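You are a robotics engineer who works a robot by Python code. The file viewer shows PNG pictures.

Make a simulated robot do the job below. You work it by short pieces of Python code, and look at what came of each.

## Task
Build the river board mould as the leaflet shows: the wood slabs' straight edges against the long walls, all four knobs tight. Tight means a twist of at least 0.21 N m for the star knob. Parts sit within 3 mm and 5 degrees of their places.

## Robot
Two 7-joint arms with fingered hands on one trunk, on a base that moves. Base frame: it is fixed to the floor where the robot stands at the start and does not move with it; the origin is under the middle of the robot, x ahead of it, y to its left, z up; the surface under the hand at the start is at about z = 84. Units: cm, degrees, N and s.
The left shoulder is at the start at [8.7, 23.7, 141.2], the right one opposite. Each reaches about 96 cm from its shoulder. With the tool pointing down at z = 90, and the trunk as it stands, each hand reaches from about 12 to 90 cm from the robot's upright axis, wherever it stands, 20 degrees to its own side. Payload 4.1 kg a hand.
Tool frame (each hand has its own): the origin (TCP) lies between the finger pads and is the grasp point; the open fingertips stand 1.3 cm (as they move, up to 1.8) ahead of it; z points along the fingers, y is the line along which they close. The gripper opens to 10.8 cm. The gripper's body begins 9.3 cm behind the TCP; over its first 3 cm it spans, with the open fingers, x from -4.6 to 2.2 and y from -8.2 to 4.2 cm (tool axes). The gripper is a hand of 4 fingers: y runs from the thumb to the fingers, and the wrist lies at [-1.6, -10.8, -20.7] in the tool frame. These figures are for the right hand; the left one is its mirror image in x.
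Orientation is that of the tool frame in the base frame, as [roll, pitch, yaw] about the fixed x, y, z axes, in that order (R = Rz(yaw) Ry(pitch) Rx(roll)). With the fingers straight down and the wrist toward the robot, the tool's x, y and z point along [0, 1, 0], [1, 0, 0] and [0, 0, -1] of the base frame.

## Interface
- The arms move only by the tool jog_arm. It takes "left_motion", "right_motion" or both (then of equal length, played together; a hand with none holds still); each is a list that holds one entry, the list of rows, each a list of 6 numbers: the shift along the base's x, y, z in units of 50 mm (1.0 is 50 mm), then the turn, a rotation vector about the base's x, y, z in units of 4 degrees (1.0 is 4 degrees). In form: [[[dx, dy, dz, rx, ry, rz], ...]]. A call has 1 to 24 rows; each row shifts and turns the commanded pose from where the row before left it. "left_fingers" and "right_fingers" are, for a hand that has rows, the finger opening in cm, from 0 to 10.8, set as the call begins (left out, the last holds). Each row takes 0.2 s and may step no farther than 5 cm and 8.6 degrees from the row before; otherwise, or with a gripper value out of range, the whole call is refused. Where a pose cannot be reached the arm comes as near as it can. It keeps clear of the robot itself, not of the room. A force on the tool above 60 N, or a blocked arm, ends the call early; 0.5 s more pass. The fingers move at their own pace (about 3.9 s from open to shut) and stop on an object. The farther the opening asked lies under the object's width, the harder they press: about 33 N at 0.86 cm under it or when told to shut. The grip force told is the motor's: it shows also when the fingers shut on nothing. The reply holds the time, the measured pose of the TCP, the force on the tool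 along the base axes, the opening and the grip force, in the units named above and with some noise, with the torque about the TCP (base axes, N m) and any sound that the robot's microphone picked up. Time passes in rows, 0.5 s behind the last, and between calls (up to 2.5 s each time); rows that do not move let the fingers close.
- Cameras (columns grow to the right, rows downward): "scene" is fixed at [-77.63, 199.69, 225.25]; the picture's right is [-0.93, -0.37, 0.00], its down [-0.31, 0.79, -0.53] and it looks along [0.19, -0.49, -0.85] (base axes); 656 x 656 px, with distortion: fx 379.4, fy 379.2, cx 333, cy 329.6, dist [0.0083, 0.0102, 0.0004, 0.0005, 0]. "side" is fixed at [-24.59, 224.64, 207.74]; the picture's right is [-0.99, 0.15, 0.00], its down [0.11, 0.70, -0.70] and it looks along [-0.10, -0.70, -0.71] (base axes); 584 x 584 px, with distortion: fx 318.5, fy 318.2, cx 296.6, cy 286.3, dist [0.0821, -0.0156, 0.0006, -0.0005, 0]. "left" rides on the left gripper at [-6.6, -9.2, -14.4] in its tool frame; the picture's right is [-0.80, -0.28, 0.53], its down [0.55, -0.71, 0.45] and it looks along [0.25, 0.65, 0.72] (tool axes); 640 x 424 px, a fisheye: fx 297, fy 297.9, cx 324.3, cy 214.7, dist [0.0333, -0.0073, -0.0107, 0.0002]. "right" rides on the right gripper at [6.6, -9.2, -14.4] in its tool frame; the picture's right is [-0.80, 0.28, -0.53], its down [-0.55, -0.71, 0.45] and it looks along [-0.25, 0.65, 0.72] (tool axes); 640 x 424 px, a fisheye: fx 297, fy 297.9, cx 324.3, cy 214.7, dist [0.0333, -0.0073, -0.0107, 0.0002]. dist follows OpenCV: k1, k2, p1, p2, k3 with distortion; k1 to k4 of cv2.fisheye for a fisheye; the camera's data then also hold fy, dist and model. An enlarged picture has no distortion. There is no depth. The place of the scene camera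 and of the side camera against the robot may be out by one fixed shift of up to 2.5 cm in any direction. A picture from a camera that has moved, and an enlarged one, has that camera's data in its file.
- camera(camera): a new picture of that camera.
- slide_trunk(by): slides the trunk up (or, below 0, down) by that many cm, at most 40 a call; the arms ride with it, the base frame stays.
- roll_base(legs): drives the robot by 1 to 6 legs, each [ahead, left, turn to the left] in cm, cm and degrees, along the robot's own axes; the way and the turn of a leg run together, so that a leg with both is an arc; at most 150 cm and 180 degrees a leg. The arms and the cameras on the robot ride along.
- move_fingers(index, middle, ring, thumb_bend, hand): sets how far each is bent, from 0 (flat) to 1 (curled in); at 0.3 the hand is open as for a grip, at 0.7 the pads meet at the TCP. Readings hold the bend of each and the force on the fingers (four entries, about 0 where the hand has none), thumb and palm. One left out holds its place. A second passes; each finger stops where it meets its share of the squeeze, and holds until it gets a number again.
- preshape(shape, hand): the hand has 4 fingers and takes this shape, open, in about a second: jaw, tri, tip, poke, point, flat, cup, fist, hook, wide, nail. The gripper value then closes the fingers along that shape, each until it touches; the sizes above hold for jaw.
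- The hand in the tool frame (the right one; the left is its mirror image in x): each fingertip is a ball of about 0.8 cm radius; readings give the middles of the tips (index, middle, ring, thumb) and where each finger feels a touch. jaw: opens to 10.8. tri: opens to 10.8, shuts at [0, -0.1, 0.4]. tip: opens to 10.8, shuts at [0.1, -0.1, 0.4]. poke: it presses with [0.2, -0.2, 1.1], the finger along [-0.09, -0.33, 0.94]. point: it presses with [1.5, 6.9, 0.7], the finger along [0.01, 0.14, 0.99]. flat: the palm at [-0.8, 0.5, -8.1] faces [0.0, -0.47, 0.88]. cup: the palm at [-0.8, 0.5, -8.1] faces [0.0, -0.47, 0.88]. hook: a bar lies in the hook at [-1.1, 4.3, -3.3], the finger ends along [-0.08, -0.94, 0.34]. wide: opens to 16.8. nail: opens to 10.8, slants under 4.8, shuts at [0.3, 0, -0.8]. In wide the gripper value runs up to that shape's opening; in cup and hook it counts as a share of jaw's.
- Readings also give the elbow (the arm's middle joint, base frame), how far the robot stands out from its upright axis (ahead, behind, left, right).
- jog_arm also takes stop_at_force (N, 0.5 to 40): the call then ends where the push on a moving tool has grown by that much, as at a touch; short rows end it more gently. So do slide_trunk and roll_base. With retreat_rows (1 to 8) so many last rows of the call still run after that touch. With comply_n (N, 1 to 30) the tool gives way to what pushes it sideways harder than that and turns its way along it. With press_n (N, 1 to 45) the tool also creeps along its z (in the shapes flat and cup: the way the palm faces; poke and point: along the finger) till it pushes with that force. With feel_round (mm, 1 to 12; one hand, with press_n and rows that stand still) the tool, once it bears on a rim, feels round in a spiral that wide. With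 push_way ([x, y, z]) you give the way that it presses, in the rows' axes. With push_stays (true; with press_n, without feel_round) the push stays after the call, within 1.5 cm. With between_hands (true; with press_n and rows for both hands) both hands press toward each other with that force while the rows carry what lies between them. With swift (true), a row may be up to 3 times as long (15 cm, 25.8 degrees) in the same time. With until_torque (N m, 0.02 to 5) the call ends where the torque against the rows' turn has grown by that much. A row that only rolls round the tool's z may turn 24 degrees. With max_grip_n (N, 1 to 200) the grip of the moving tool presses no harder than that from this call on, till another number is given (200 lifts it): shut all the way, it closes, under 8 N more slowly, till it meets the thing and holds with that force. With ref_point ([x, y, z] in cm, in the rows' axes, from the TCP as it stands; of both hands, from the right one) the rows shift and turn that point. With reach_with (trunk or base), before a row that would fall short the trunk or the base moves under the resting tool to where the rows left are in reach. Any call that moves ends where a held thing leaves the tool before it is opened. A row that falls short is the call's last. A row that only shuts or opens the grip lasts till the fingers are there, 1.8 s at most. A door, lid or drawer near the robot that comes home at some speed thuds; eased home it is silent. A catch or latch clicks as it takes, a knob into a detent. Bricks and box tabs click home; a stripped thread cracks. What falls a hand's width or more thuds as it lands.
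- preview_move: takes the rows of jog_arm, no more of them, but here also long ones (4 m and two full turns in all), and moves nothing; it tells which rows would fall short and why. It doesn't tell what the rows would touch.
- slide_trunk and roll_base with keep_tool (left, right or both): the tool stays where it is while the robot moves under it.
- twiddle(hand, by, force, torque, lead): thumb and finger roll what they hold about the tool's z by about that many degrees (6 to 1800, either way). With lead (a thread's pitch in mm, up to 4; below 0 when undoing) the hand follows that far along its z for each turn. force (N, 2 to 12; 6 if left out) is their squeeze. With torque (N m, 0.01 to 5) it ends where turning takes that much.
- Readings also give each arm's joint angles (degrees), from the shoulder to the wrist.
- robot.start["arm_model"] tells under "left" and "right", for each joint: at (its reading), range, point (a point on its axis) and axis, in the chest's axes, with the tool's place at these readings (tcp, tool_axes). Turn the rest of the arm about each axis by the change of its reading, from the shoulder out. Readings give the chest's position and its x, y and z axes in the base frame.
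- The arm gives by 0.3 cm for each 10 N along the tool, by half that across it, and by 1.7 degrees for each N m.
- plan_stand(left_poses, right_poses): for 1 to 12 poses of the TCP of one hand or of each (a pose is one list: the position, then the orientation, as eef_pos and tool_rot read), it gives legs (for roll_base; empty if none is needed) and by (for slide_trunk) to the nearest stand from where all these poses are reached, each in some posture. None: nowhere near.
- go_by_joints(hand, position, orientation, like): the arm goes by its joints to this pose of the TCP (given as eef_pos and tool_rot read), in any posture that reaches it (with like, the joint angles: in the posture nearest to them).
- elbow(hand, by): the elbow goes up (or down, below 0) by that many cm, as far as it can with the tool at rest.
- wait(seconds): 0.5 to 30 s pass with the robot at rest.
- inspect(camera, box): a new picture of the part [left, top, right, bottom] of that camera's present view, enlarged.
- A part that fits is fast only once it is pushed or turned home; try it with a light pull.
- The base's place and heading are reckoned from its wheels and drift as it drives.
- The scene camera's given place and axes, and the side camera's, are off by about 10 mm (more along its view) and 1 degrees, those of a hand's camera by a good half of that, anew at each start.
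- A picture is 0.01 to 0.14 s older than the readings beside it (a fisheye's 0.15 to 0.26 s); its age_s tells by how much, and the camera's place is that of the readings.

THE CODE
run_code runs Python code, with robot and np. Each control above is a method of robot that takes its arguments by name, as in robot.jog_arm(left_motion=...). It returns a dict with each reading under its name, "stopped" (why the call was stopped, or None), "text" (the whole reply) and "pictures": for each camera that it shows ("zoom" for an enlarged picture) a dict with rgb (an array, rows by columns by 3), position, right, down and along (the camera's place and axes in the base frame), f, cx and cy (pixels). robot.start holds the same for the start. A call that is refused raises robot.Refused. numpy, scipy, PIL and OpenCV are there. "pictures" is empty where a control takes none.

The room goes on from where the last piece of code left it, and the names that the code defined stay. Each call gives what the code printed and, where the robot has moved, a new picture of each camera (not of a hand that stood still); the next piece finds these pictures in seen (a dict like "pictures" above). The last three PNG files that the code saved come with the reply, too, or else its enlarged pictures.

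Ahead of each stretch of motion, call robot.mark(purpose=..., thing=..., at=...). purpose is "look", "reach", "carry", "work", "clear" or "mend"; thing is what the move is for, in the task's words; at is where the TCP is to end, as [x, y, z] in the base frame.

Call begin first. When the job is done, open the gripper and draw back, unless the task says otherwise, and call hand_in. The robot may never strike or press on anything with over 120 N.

Request:
begin()

```text
The code runs in /workdir/runs/start0.
t: 0.0
left_eef_pos: [58.64, 16.24, 115.61]
left_tool_rot: [-180.0, -0.1, 90.0]
left_contact_force: [0.4, 0.1, -0.1]
left_wrist_torque: [0.01, 0.04, -0.01]
left_opening: 10.76
left_grasp_force: 0.0
left_shape: jaw
left_bend: [0.3, 0.3, 0.3, 0.3]
left_finger forces: [0.1, 0.0, 0.0, 0.1, 0.0, 0.1]
left_fingertips: [[-0.82, 6.11, 0.46], [1.01, 6.07, 0.42], [2.77, 6.17, 0.0], [0.7, -6.1, 0.21]]
left_joint angles: [53.2, 54.9, -59.7, 131.7, 36.7, -90.1, 81.2]
left_elbow: [35.3, 49.19, 130.28]
right_eef_pos: [54.92, -39.46, 107.72]
right_tool_rot: [-179.9, 0.1, 90.0]
right_contact_force: [0.2, -0.9, 0.3]
right_wrist_torque: [0.02, 0.01, -0.02]
right_opening: 10.77
right_grasp_force: 0.1
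right_shape: jaw
right_bend: [0.3, 0.3, 0.3, 0.3]
right_finger forces: [0.1, 0.1, 0.0, 0.0, 0.0, 0.0]
right_fingertips: [[0.93, 6.09, 0.45], [-1.01, 6.16, 0.42], [-2.81, 6.22, -0.02], [-0.72, -6.08, 0.21]]
right_joint angles: [10.7, 23.8, 7.0, 125.0, 22.9, -98.1, 10.5]
right_elbow: [17.44, -39.21, 106.92]
trunk travel left (down, up): [-91.0, 3.0]
robot x, y, heading: [-0.09, -0.24, 0.0]
stands out: [66.9, 28.9, 56.4, 46.4]
chest position: [0.5, 0.04, 140.39]
chest axes: [[1.0, 0.0, -0.0035], [0.0, 1.0, 0.0002], [0.0035, -0.0002, 1.0]]
at 0 s; pictures: scene, right, left, side
```

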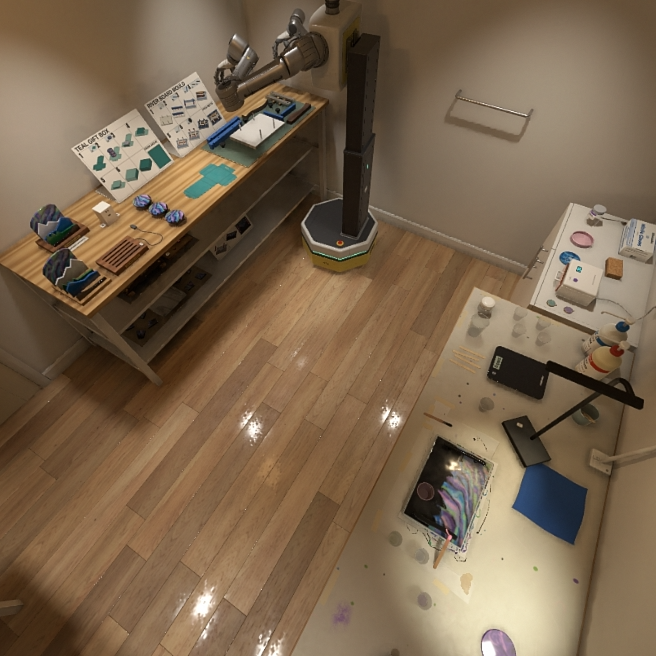

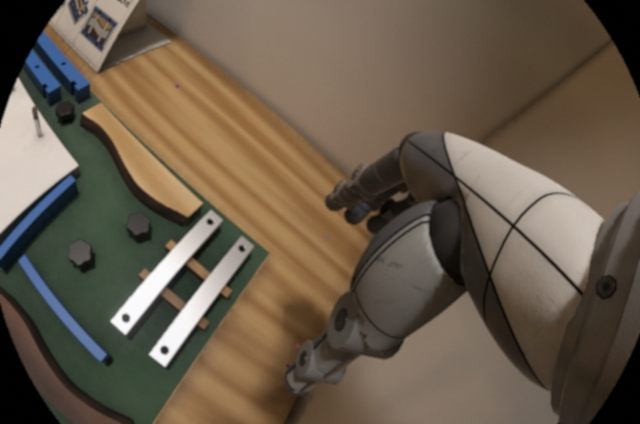

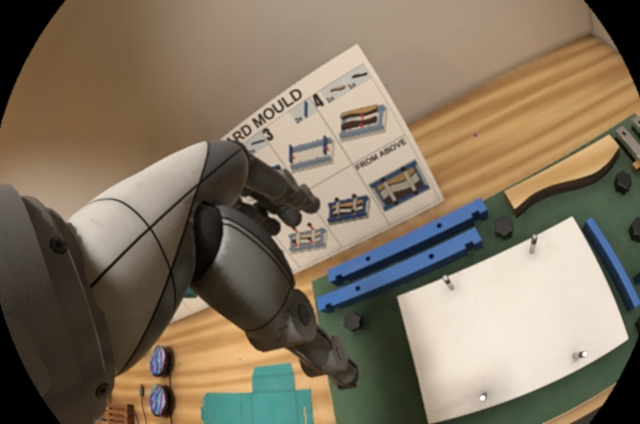

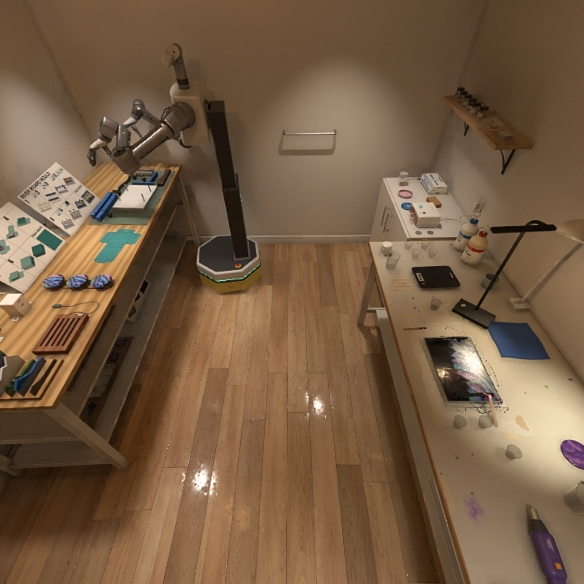

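```python
from PIL import Image
import cv2
def save(p,name):
    Image.fromarray(np.asarray(p['rgb']).astype('uint8')).save(name)
print(robot.start.keys())
print({k:(v if k!='rgb' else v.shape) for k,v in robot.start['pictures']['left'].items()})
z1=robot.inspect(camera='scene',box=[135,60,235,160]); save(z1['pictures']['zoom'],'a.png')
z2=robot.inspect(camera='left',box=[250,40,450,270]); save(z2['pictures']['zoom'],'b.png')
z3=robot.inspect(camera='side',box=[10,150,110,250]); save(z3['pictures']['zoom'],'c.png')
print({k:(v if k!='rgb' else v.shape) for k,v in z2['pictures']['zoom'].items()})
print(z2['text'])
```

```text
dict_keys(['stopped', 'text', 't', 'left_eef_pos', 'left_tool_rot', 'left_contact_force', 'left_wrist_torque', 'left_opening', 'left_grasp_force', 'left_shape', 'left_bend', 'left_finger forces', 'left_fingertips', 'left_joint angles', 'left_elbow', 'right_eef_pos', 'right_tool_rot', 'right_contact_force', 'right_wrist_torque', 'right_opening', 'right_grasp_force', 'right_shape', 'right_bend', 'right_finger forces', 'right_fingertips', 'right_joint angles', 'right_elbow', 'trunk travel left (down, up)', 'robot x, y, heading', 'stands out', 'chest position', 'chest axes', 'pictures', 'arm_model'])
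{'position': array([ 49.45,   9.89, 130.03]), 'right': array([-0.2829, -0.7972, -0.5333]), 'down': array([-0.706 ,  0.5495, -0.4468]), 'along': array([ 0.6492,  0.2501, -0.7183]), 'f': 297.0, 'cx': 324.3, 'cy': 214.7, 'fy': 297.9, 'dist': array([ 0.0333, -0.0073, -0.0107,  0.0002]), 'model': 'fisheye', 'age_s': 0.248, 'rgb': (424, 640, 3)}
{'position': array([ 49.45,   9.89, 130.03]), 'right': array([-0.2829, -0.7972, -0.5333]), 'down': array([-0.706 ,  0.5495, -0.4468]), 'along': array([ 0.6492,  0.2501, -0.7183]), 'f': 710.9, 'cx': 241.6, 'cy': 498.8, 'age_s': 0.248, 'rgb': (640, 640, 3)}
2.39 times; it has an f, cx and cy of its own
at 0 s; pictures: a.png, b.png, c.png
```

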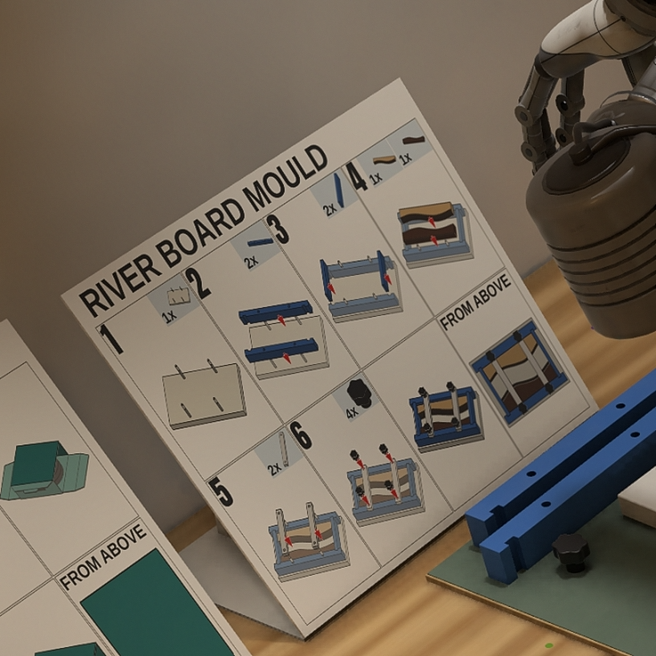

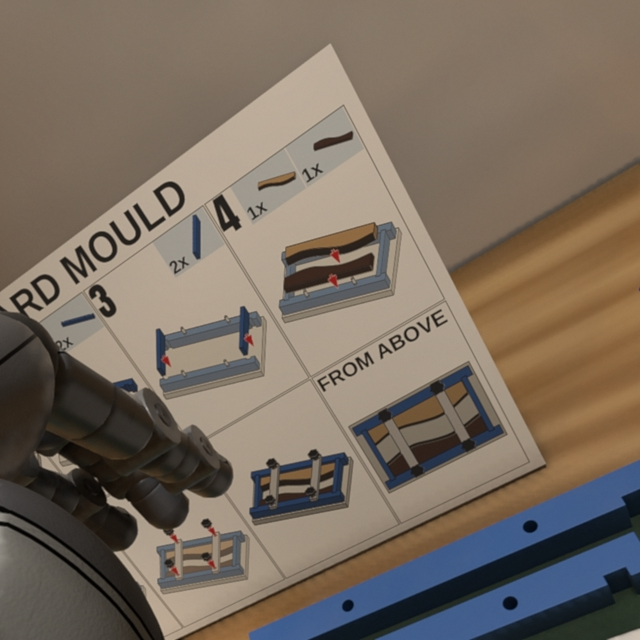

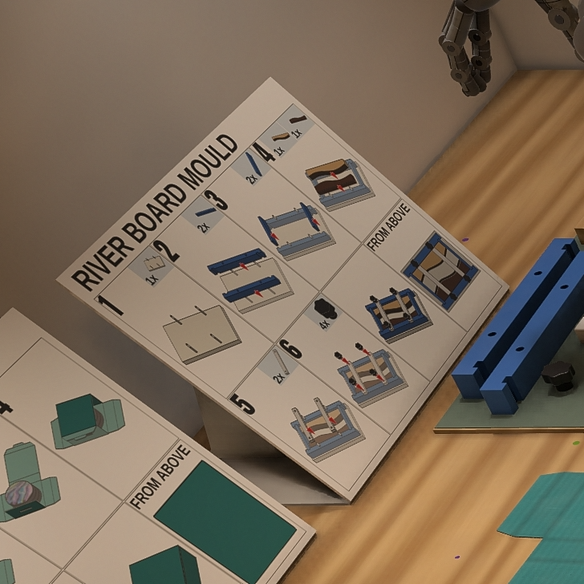

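```python
def zoom(cam,box,name=None):
    z=robot.inspect(camera=cam,box=[int(b) for b in box]); p=z['pictures']['zoom']
    if name: save(p,name)
    return p
za=zoom('left',[360,145,440,225],'a.png')
zb=zoom('left',[325,80,405,160],'b.png')
zc=zoom('left',[275,115,350,190],'c.png')
```

```text
at 0 s; pictures: a.png, b.png, c.png
```

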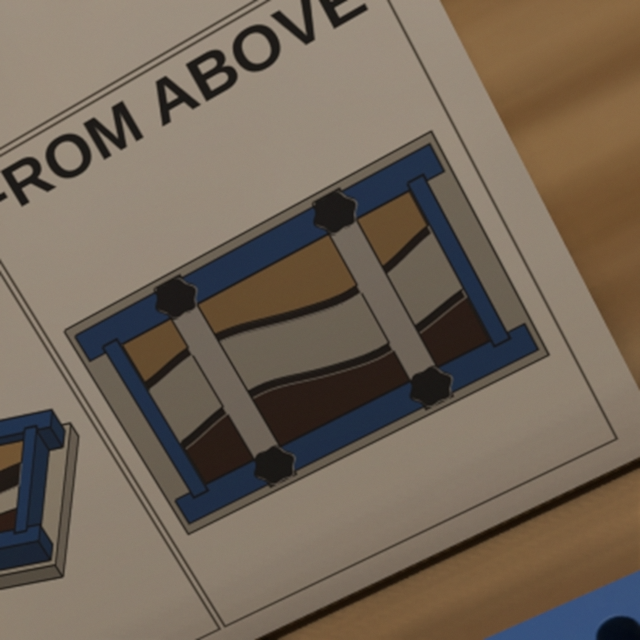

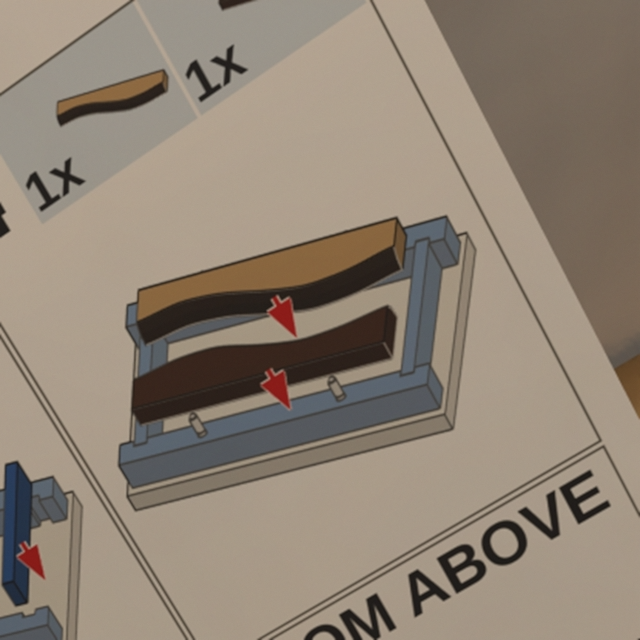

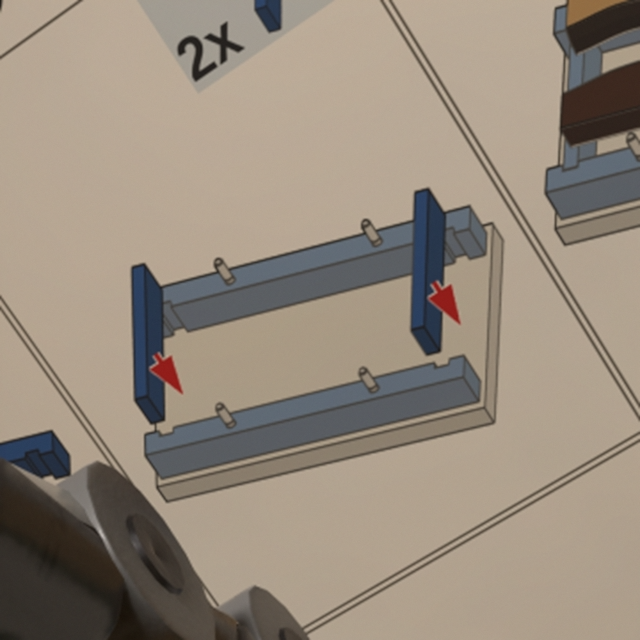

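```python
za=zoom('scene',[200,80,320,170],'a.png')
zb=zoom('side',[85,150,180,235],'b.png')
zc=zoom('left',[315,180,385,240],'c.png')
```

```text
at 0 s; pictures: a.png, b.png, c.png
```

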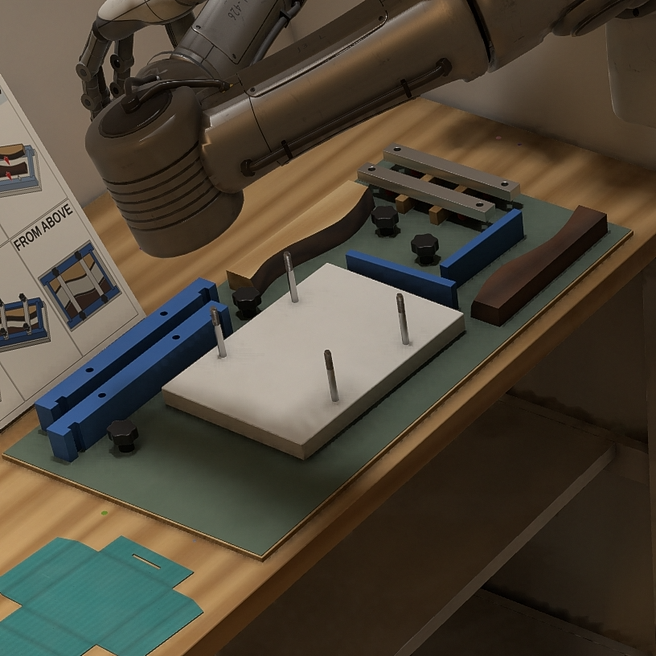

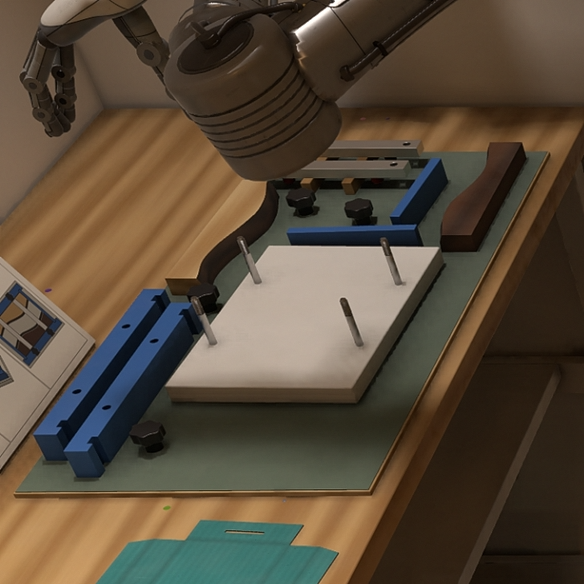

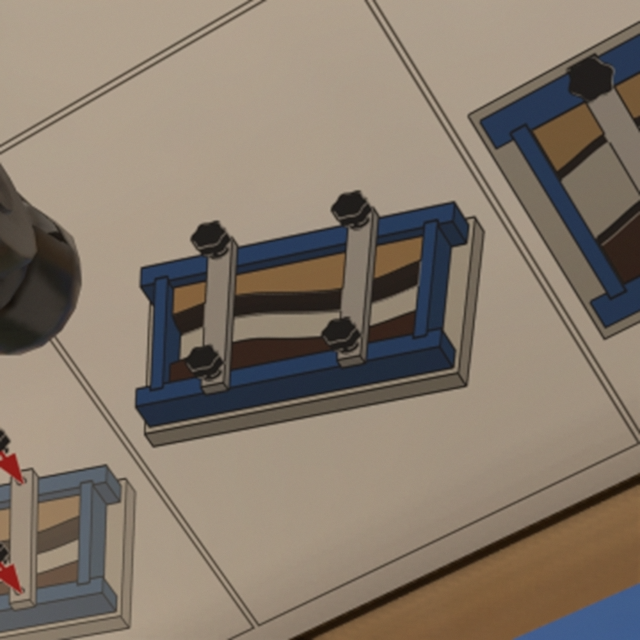

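```python
L1=zoom('left',[305,170,505,370],'a.png')
L2=zoom('left',[390,190,640,424],'b.png')
L3=zoom('left',[480,110,640,320],'c.png')
for p in (L1,L2,L3): print({k:(v if k!='rgb' else v.shape) for k,v in p.items()})
```

```text
{'position': array([ 49.45,   9.89, 130.03]), 'right': array([-0.2829, -0.7972, -0.5333]), 'down': array([-0.706 ,  0.5495, -0.4468]), 'along': array([ 0.6492,  0.2501, -0.7183]), 'f': 765.6, 'cx': 54.2, 'cy': 134.2, 'age_s': 0.248, 'rgb': (640, 640, 3)}
{'position': array([ 49.45,   9.89, 130.03]), 'right': array([-0.2829, -0.7972, -0.5333]), 'down': array([-0.706 ,  0.5495, -0.4468]), 'along': array([ 0.6492,  0.2501, -0.7183]), 'f': 280.6, 'cx': 38.1, 'cy': 38.1, 'age_s': 0.248, 'rgb': (640, 640, 3)}
{'position': array([ 49.45,   9.89, 130.03]), 'right': array([-0.2829, -0.7972, -0.5333]), 'down': array([-0.706 ,  0.5495, -0.4468]), 'along': array([ 0.6492,  0.2501, -0.7183]), 'f': 480.5, 'cx': -275.2, 'cy': 318.9, 'age_s': 0.248, 'rgb': (640, 640, 3)}
at 0 s; pictures: a.png, b.png, c.png
```

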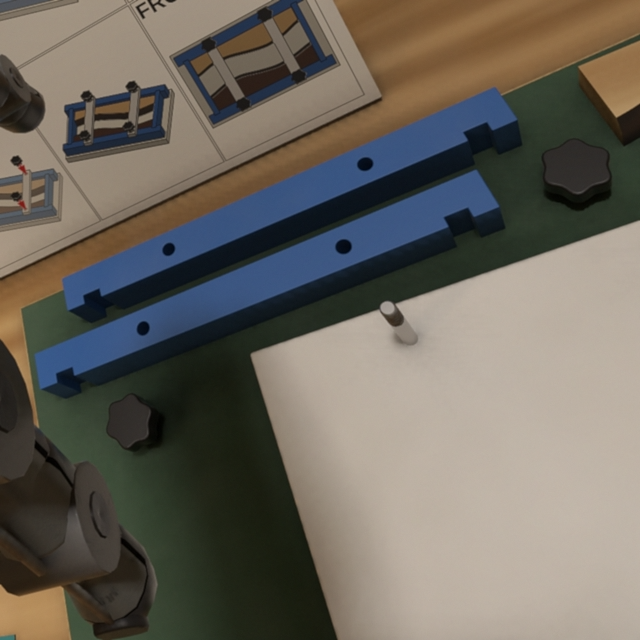

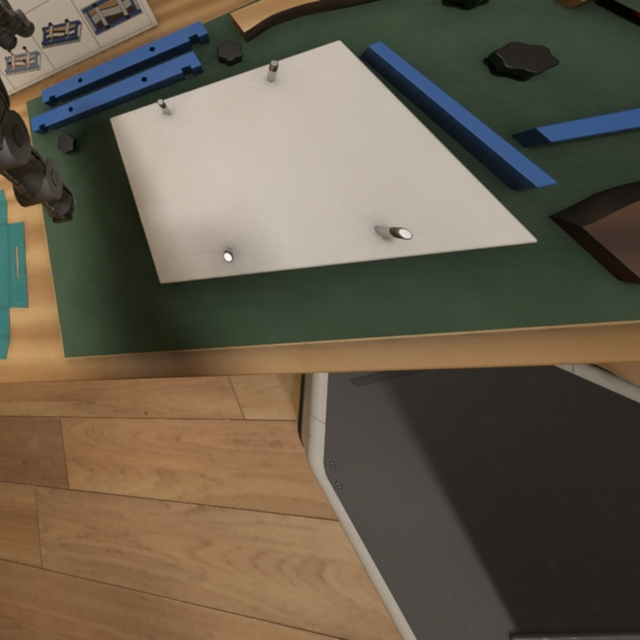

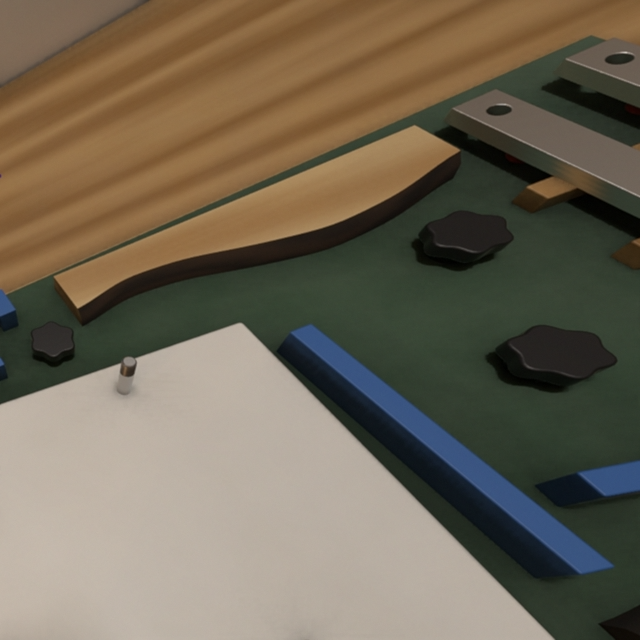

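```python
R1=zoom('right',[0,20,220,240],'a.png')
R2=zoom('right',[60,180,280,400],'b.png')
R3=zoom('right',[0,170,160,424],'c.png')
for p in (R1,R2,R3): print({k:(v if k!='rgb' else v.shape) for k,v in p.items()})
print(robot.start['arm_model'])
```

```text
{'position': array([ 45.62, -32.64, 122.17]), 'right': array([ 0.2825, -0.7984,  0.5317]), 'down': array([-0.7066, -0.5481, -0.4477]), 'along': array([ 0.6489, -0.2493, -0.7189]), 'f': 279.5, 'cx': 599.1, 'cy': 599.1, 'age_s': 0.235, 'rgb': (640, 640, 3)}
{'position': array([ 45.62, -32.64, 122.17]), 'right': array([ 0.2825, -0.7984,  0.5317]), 'down': array([-0.7066, -0.5481, -0.4477]), 'along': array([ 0.6489, -0.2493, -0.7189]), 'f': 472.6, 'cx': 711.0, 'cy': 108.6, 'age_s': 0.235, 'rgb': (640, 640, 3)}
{'position': array([ 45.62, -32.64, 122.17]), 'right': array([ 0.2825, -0.7984,  0.5317]), 'down': array([-0.7066, -0.5481, -0.4477]), 'along': array([ 0.6489, -0.2493, -0.7189]), 'f': 266.1, 'cx': 570.5, 'cy': 69.2, 'age_s': 0.235, 'rgb': (640, 640, 3)}
{'left': {'at': [53.16, 54.88, -59.67, 131.66, 36.72, -90.07, 81.24], 'range': [[-66.0, 170.0], [-23.0, 147.0], [-147.0, 147.0], [2.0, 144.0], [-164.0, 164.0], [-115.0, 115.0], [-172.0, 172.0]], 'point': [[6.51, 16.59, 0.05], [8.25, 23.69, 0.89], [15.54, 32.01, -2.22], [34.82, 49.29, -9.84], [39.11, 39.13, -9.73], [46.94, 17.94, -3.72], [50.27, 17.94, -8.09]], 'axis': [[0.001, -0.9554, -0.2953], [0.597, -0.2364, 0.7667], [-0.6342, -0.7243, 0.2705], [-0.2672, -0.123, -0.9558], [-0.1204, 0.9883, -0.0935], [-0.7858, -0.1525, -0.5994], [-0.6065, 0.0001, 0.7951]], 'slides': [False, False, False, False, False, False, False], 'tcp': [57.88, 16.31, -24.35], 'tool_axes': [[-0.0001, 1.0, -0.0003], [1.0, 0.0001, 0.0059], [0.0059, -0.0003, -1.0]]}, 'right': {'at': [10.71, 23.79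, 7.03, 124.98, 22.93, -98.07, 10.54], 'range': [[-66.0, 170.0], [-23.0, 147.0], [-147.0, 147.0], [2.0, 144.0], [-164.0, 164.0], [-115.0, 115.0], [-172.0, 172.0]], 'point': [[6.51, -16.54, 0.06], [6.92, -23.89, 0.09], [9.07, -28.46, -10.22], [17.17, -39.33, -33.56], [26.69, -38.54, -28.05], [43.09, -40.88, -11.57], [46.43, -40.88, -15.94]], 'axis': [[-0.001, -0.9553, 0.2957], [-0.982, -0.0549, -0.1809], [0.1876, -0.3985, -0.8978], [-0.1428, -0.9154, 0.3764], [0.6887, 0.1813, 0.702], [0.1454, -0.9831, 0.1112], [0.6065, -0.0002, -0.7951]], 'slides': [False, False, False, False, False, False, False], 'tcp': [54.04, -39.27, -32.2], 'tool_axes': [[0.0, 1.0, -0.0002], [1.0, 0.0, 0.0059], [0.0059, -0.0002, -1.0]]}}
at 0 s; pictures: a.png, b.png, c.png
```

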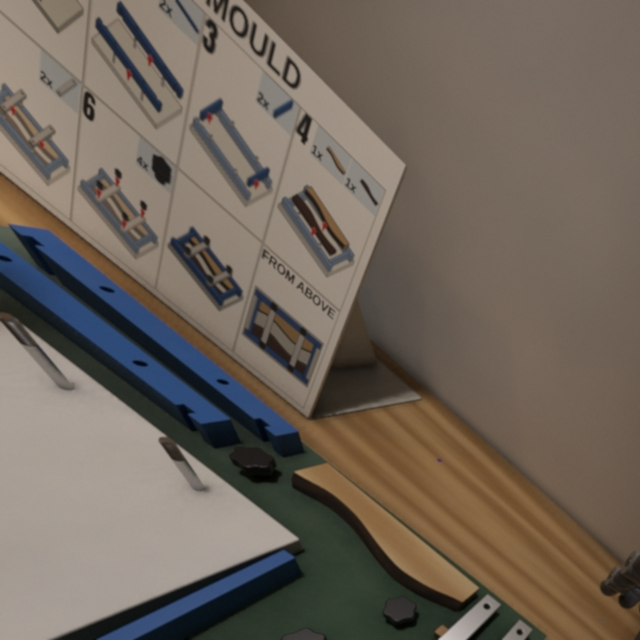

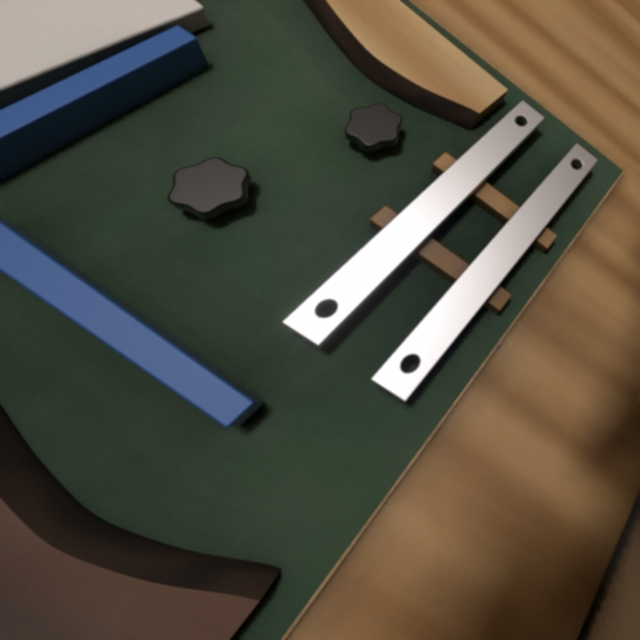

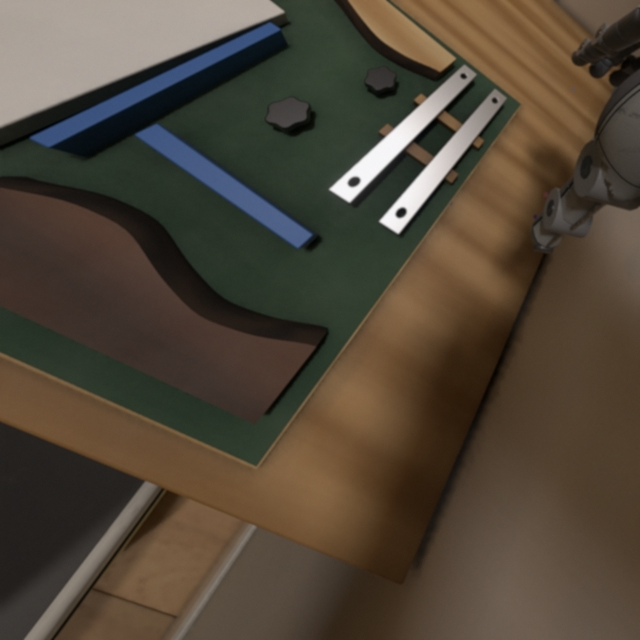

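```python
from scipy.spatial.transform import Rotation as Rot
from scipy.optimize import least_squares
np.set_printoptions(precision=3,suppress=True,linewidth=160)
def camR(p): return np.stack([p['right'],p['down'],p['along']],1).astype(float)
def proj(p,X):
    X=np.atleast_2d(X).astype(float); c=(X-p['position'])@camR(p)
    fy=p.get('fy',p['f'])
    if p.get('model')=='fisheye':
        r=np.hypot(c[:,0],c[:,1]); th=np.arctan2(r,c[:,2]); k=p['dist']
        td=th*(1+k[0]*th**2+k[1]*th**4+k[2]*th**6+k[3]*th**8); s=td/np.maximum(r,1e-9)
        return np.stack([p['f']*c[:,0]*s+p['cx'],fy*c[:,1]*s+p['cy']],1)
    x=c[:,0]/c[:,2]; y=c[:,1]/c[:,2]
    if 'dist' in p:
        k=p['dist']; r2=x*x+y*y; s=1+k[0]*r2+k[1]*r2**2+k[4]*r2**3
        x,y=x*s+2*k[2]*x*y+k[3]*(r2+2*x*x), y*s+k[2]*(r2+2*y*y)+2*k[3]*x*y
    uv=np.stack([p['f']*x+p['cx'],fy*y+p['cy']],1); uv[c[:,2]<=0]=-1e5
    return uv
def ray(p,uv):
    fy=p.get('fy',p['f']); x=(uv[0]-p['cx'])/p['f']; y=(uv[1]-p['cy'])/fy
    if p.get('model')=='fisheye':
        td=np.hypot(x,y); th=td; k=p['dist']
        for i in range(20): th=td/(1+k[0]*th**2+k[1]*th**4+k[2]*th**6+k[3]*th**8)
        d=np.array([x/td*np.sin(th),y/td*np.sin(th),np.cos(th)])
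    else: d=np.array([x,y,1.])
    d=camR(p)@d; return d/np.linalg.norm(d)
def onz(p,uv,z):
    d=ray(p,uv); return p['position']+d*(z-p['position'][2])/d[2]
def tri(obs):
    A=np.zeros((3,3)); b=np.zeros(3)
    for p,uv in obs:
        d=ray(p,uv); M=np.eye(3)-np.outer(d,d); A+=M; b+=M@p['position']
    X=np.linalg.solve(A,b)
    res=[np.linalg.norm(np.cross(ray(p,uv),X-p['position'])) for p,uv in obs]
    return X,np.array(res)
def ortho(p,z,xr,yr,s=10):
    xs=np.arange(xr[1],xr[0],-1/s); ys=np.arange(yr[1],yr[0],-1/s)
    Y,X=np.meshgrid(ys,xs); P=np.stack([X.ravel(),Y.ravel(),np.full(X.size,z)],1)
    uv=proj(p,P).astype('float32').reshape(X.shape+(2,))
    return cv2.remap(np.asarray(p['rgb']).astype('uint8'),uv[...,0],uv[...,1],cv2.INTER_CUBIC)
def grid(im,xr,yr,s,step=5):
    im=im.copy()
    for x in np.arange(np.ceil(xr[0]/step)*step,xr[1],step):
        r=int(round((xr[1]-x)*s)); 
        if r<im.shape[0]: im[r,::4]=(255,255,0); cv2.putText(im,'%g'%x,(0,r-2),0,0.35,(255,255,0))
    for y in np.arange(np.ceil(yr[0]/step)*step,yr[1],step):
        c=int(round((yr[1]-y)*s)); 
        if c<im.shape[1]: im[::4,c]=(255,255,0); cv2.putText(im,'%g'%y,(c+2,10),0,0.35,(255,255,0))
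    return im
S1=za; D1=zb
L0=robot.start['pictures']['left']; R0=robot.start['pictures']['right']
print('stud FL base',tri([(L1,(408,338)),(R1,(66,385))]),tri([(L1,(408,338)),(R1,(66,385)),(S1,(222,356)),(D1,(212,343))]))
print('stud FL top',tri([(L1,(388,308)),(R1,(6,317))]))
print('stud FR base',tri([(L3,(124,389)),(R1,(200,487))]))
print('stud FR top',tri([(L3,(129,361)),(R1,(166,440))]))
print('corner FR',tri([(L3,(241,323)),(R1,(299,539))]))
print('bar hole',tri([(L3,(498,109)),(R2,(521,121))]))
print('bar2 hole',tri([(L3,(619,58)),(R2,(576,164))]))
print('slab corner',tri([(L3,(414,126)),(R2,(507,89))]))
print('knob',tri([(L3,(469,231)),(R2,(374,123))]))
print('knob',tri([(L3,(561,350)),(R2,(209,184))]))
print('mat corner',tri([(L3,(592,37)),(R2,(620,170))]))
xr=(30,85);yr=(-50,35)
Image.fromarray(grid(ortho(L0,86.5,xr,yr,12),xr,yr,12)).save('a.png')
Image.fromarray(grid(ortho(R0,86.5,xr,yr,12),xr,yr,12)).save('b.png')
Image.fromarray(grid(ortho(S1,86.5,xr,yr,12),xr,yr,12)).save('c.png')
```

```text
stud FL base (array([62.594, 11.039, 86.345]), array([0.174, 0.174])) (array([62.137,  9.337, 89.48 ]), array([1.63 , 1.525, 2.422, 2.861]))
stud FL top (array([62.477, 10.91 , 91.813]), array([0.239, 0.239]))
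stud FR base (array([60.399, -1.925, 86.274]), array([0.148, 0.148]))
stud FR top (array([60.334, -1.887, 91.735]), array([0.202, 0.202]))
corner FR (array([ 60.878, -10.576,  85.899]), array([0.13, 0.13]))
bar hole (array([ 65.345, -30.464,  86.209]), array([0.041, 0.041]))
bar2 hole (array([ 64.604, -35.983,  86.063]), array([0.002, 0.002]))
slab corner (array([ 67.399, -28.005,  85.698]), array([0.034, 0.034]))
knob (array([ 59.598, -22.767,  85.964]), array([0.101, 0.101]))
knob (array([ 52.146, -19.01 ,  86.017]), array([0.226, 0.226]))
mat corner (array([ 67.768, -39.997,  83.252]), array([0.086, 0.086]))
at 0 s; pictures: a.png, b.png, c.png
```

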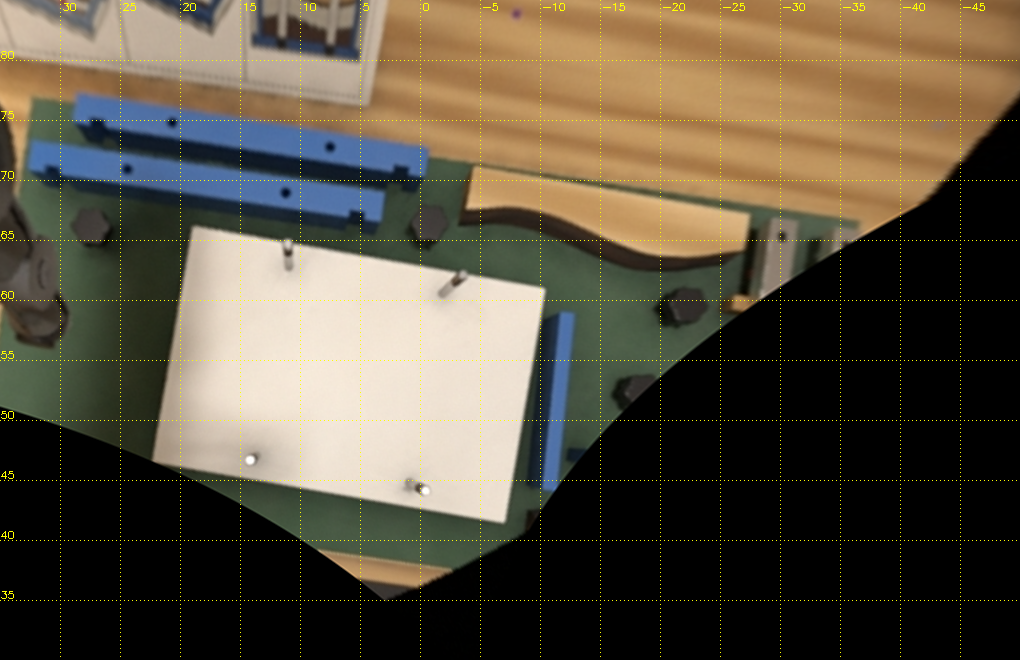

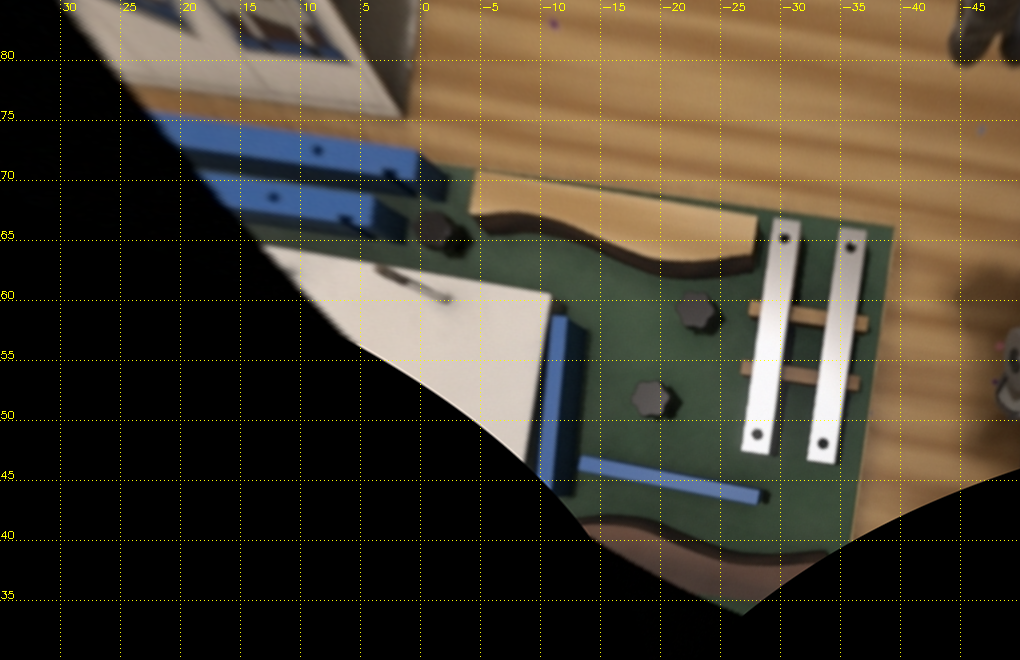

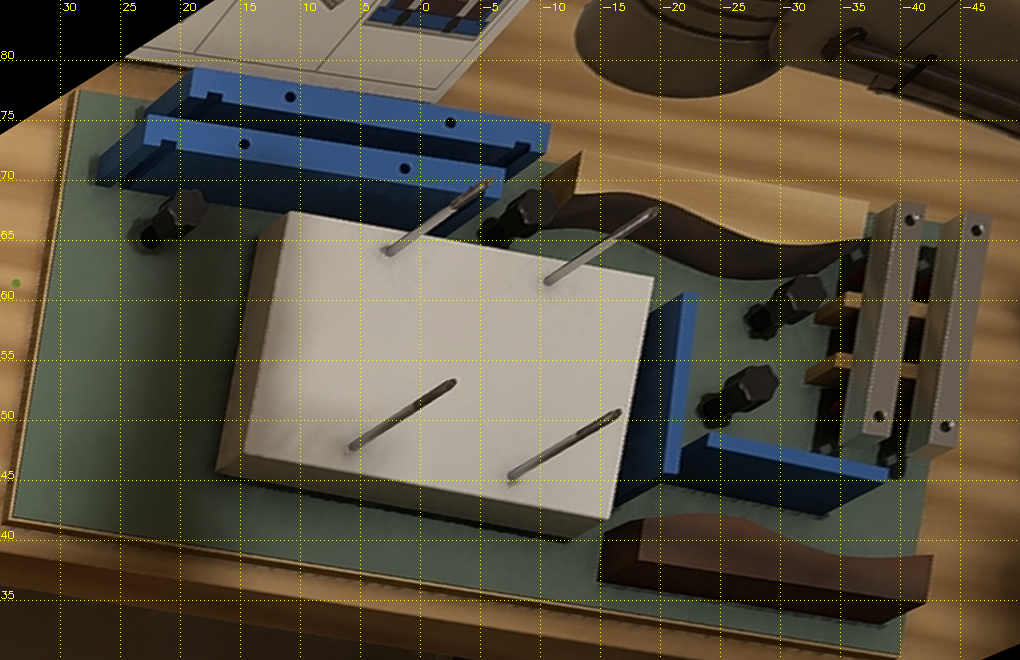

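```python
a=zoom('scene',[255,85,305,125],'a.png')
b=zoom('side',[125,160,170,195],'b.png')
c=zoom('left',[595,110,640,200],'c.png')
```

```text
at 0 s; pictures: a.png, b.png, c.png
```

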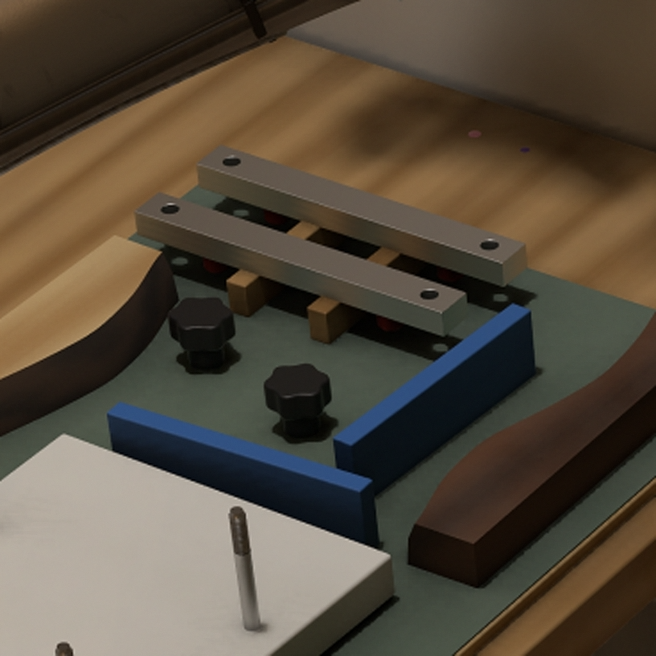

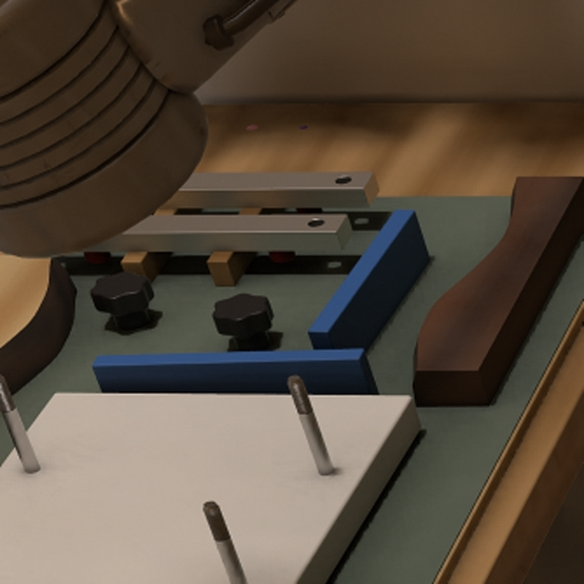

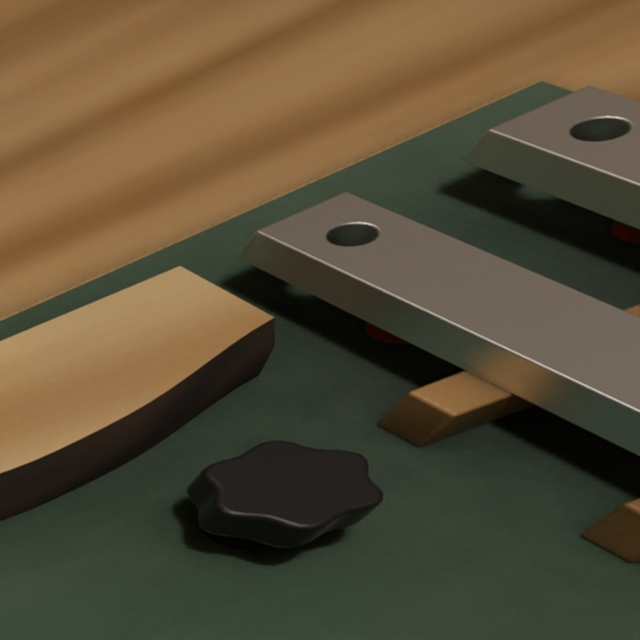

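```python
a=zoom('scene',[160,112,210,155],'a.png')
b=zoom('scene',[150,88,200,130],'b.png')
c=zoom('left',[485,205,555,265],'c.png')
```

```text
at 0 s; pictures: a.png, b.png, c.png
```

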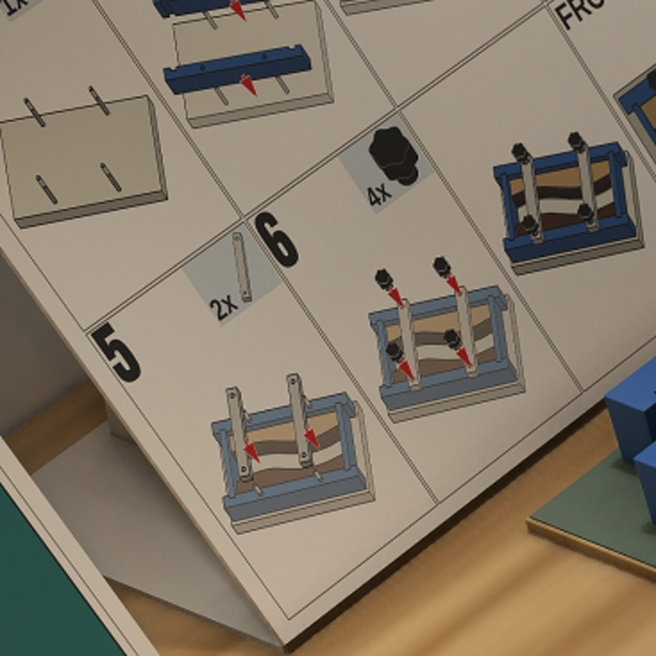

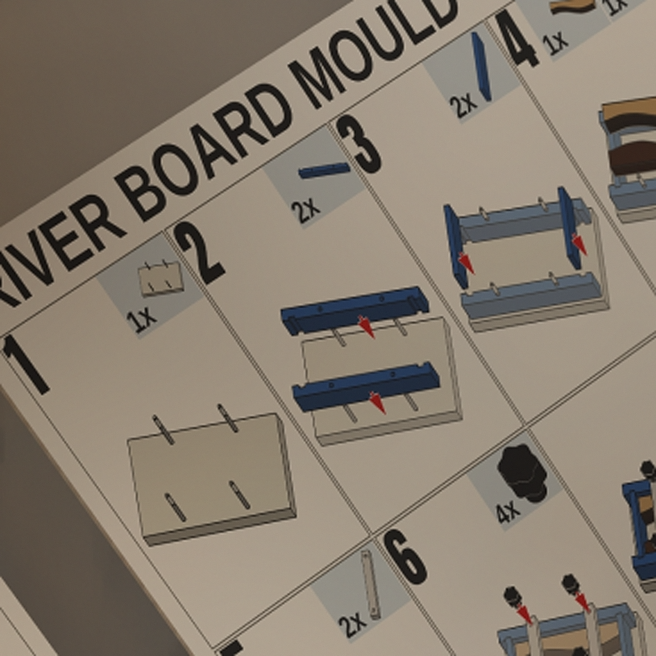

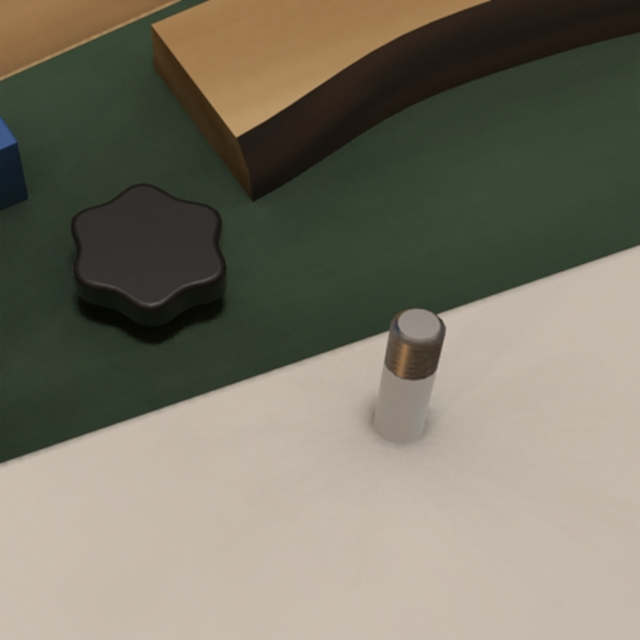

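```python
OBS=[]
def add(cam,p,d,sig=1.5):
    for k,uv in d.items(): OBS.append((cam,p,k,np.array(uv,float),sig))
add('scene',S1,dict(pFL=(162,389),pFR=(328,263),pNR=(465,314),pNL=(303,445),bFL=(222,356),bFR=(295,300),bNL=(335,400),bNR=(406,343),tFL=(214,311),tFR=(287,254),tNL=(328,352),tNR=(400,295),
  wAL=(102,395),wAR=(176,337),wBL=(90,370),wBR=(164,313),h1F=(369,169),h1N=(478,206),h2F=(396,149),h2N=(504,184),mNL=(263,557),mFL=(3,456),mNR=(633,231)))
add('side',D1,dict(pFL=(167,386),pFR=(268,246),pNR=(441,247),pNL=(356,389),bFL=(212,343),bFR=(257,282),bNL=(358,345),bNR=(397,283),tFL=(195,299),tFR=(241,238),tNL=(344,300),tNR=(385,240),
  wAL=(107,407),wAR=(160,340),wBL=(76,391),wBR=(126,326),mNL=(371,491),mFL=(15,493),mNR=(549,152)))
add('left',L1,dict(pFL=(251,353),bFL=(408,338),tFL=(388,308),wAL=(143,328),wAR=(343,246),wBL=(168,249),wBR=(365,164),mFL=(22,309)))
add('left',L2,dict(pFL=(111,119),pFR=(340,41),pNR=(537,241),pNL=(161,283),tNL=(228,257),tNR=(402,233),bNR=(383,231),mNL=(66,357)))
add('left',L3,dict(pFR=(241,323),bFR=(124,389),tFR=(129,361),h1F=(498,109),h2F=(619,58),mFR=(592,37)))
add('right',R1,dict(bFL=(66,385),tFL=(6,317),bFR=(200,487),tFR=(166,440),pFR=(299,539),wAR=(140,363),wBL=(106,290),wBR=(222,381)),2)
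add('right',R2,dict(h1F=(521,121),h1N=(326,308),h2F=(576,164),h2N=(410,363),mFR=(620,170)))
add('right',R3,dict(mNR=(256,465),pFR=(285,13)))
CAMS=['left','right','scene','side']
CAL={c:np.zeros(6) for c in CAMS}
def fix(p,c):
    c=CAL[c] if isinstance(c,str) else c
    q=dict(p); R=camR(p); U,_,V=np.linalg.svd(R); R=U@V
    q['position']=p['position']+R@c[:3]; R2_=R@Rot.from_rotvec(np.radians(c[3:6])).as_matrix()
    q['right'],q['down'],q['along']=R2_.T
    return q
names=sorted({o[2] for o in OBS}); groups=dict(p=86,b=86,t=91.7,w=87,h=86.2,m=83.5)
def key(n): return 's'+n[1:] if n[0] in 'bt' else n
xyn=sorted({key(n) for n in names}); zn=['p','t','w','h','m']
def init(n):
    for o in OBS:
        if key(o[2])==n and o[0] in('left','right'): return onz(o[1],o[3],groups[o[2][0]])[:2]
x0=np.concatenate([np.zeros(24),[groups[g] for g in zn]]+[init(n) for n in xyn])
def pt(x,n):
    i=xyn.index(key(n)); g='p' if n[0]=='b' else n[0]
    return np.r_[x[29+2*i:31+2*i],x[24+zn.index(g)]]
PS=np.array([[.5]*3+[.5]*3]*2+[[2]*3+[1]*3]*2).ravel()
def res(x):
    r=[x[:24]/PS]
    for cam,p,n,uv,s in OBS:
        i=CAMS.index(cam); r.append((proj(fix(p,x[6*i:6*i+6]),pt(x,n))[0]-uv)/s)
    return np.concatenate(r)
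s=least_squares(res,x0,loss='soft_l1'); x=s.x
sd=np.sqrt(np.diag(np.linalg.inv(s.jac.T@s.jac)))
print(x[:24].reshape(4,6),'\n',sd[:24].reshape(4,6)); print(dict(zip(zn,x[24:29].round(2))),sd[24:29])
for i,n in enumerate(xyn): print(n,x[29+2*i:31+2*i],sd[29+2*i:31+2*i])
r=res(x)[24:].reshape(-1,2); print('rms',r.std())
for o,e in zip(OBS,r):
    if np.abs(e).max()>1.2: print(o[0],o[2],e*o[4])
for i,c in enumerate(CAMS): CAL[c]=x[6*i:6*i+6].copy()
P0={n:pt(x,n) for n in names}
for a,b in [('tFL','tFR'),('tNL','tNR'),('tFL','tNL'),('tFR','tNR'),('wAL','wAR'),('wBL','wBR'),('h1F','h1N'),('h2F','h2N'),('pFL','pFR'),('pFL','pNL')]:
    d=P0[a]-P0[b]; print(a,b,np.linalg.norm(d).round(2),np.degrees(np.arctan2(d[1],d[0])).round(2))
```

```text
[[ 0.026  0.014 -0.488 -0.135  0.131 -0.268]
 [ 0.    -0.122  0.204 -0.13  -0.088  0.089]
 [-0.339  1.898  1.402 -0.294 -0.33  -0.609]
 [-0.406  1.151 -0.054 -0.462  0.747  0.031]] 
 [[0.388 0.392 0.475 0.296 0.246 0.251]
 [0.409 0.42  0.463 0.342 0.351 0.259]
 [1.28  1.352 1.538 0.212 0.227 0.253]
 [1.36  1.263 1.484 0.196 0.267 0.263]]
{'p': np.float64(86.43), 't': np.float64(91.86), 'w': np.float64(87.47), 'h': np.float64(86.93), 'm': np.float64(84.11)} [0.527 0.507 0.528 0.535 0.536]
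h1F [ 65.007 -30.477] [0.513 0.437]
h1N [ 48.946 -28.105] [0.461 0.42 ]
h2F [ 64.214 -35.838] [0.52  0.461]
h2N [ 48.165 -33.544] [0.467 0.44 ]
mFL [77.862 33.351] [0.541 0.471]
mFR [ 67.315 -39.817] [0.548 0.498]
mNL [42.422 38.216] [0.48  0.487]
mNR [ 31.845 -34.845] [0.495 0.458]
pFL [65.664 18.674] [0.486 0.413]
pFR [ 60.639 -10.861] [0.474 0.387]
pNL [45.935 22.068] [0.468 0.429]
pNR [40.983 -7.459] [0.464 0.396]
sFL [62.412 10.717] [0.466 0.392]
sFR [60.211 -2.228] [0.463 0.379]
sNL [46.62  13.294] [0.452 0.402]
sNR [44.368  0.451] [0.446 0.391]
wAL [69.957 23.865] [0.497 0.43 ]
wAR [68.115 10.914] [0.486 0.401]
wBL [73.822 20.229] [0.509 0.427]
wBR [71.855  7.318] [0.497 0.4  ]
rms 0.5840533745366963
scene tFL [-1.086 -1.992]
side pNL [-2.229 -0.844]
side bNL [2.441 0.059]
side bNR [2.401 0.843]
side wAR [-5.571  0.172]
left tNR [2.337 0.032]
left bNR [-2.524 -1.045]
tFL tFR 13.13 80.35
tNL tNR 13.04 80.05
tFL tNL 16.0 -9.27
tFR tNR 16.07 -9.6
wAL wAR 13.08 81.9
wBL wBR 13.06 81.34
h1F h1N 16.24 -8.4
h2F h2N 16.21 -8.13
pFL pFR 29.96 80.34
pFL pNL 20.02 -9.76
at 0 s; pictures: none, as the robot has not moved
```

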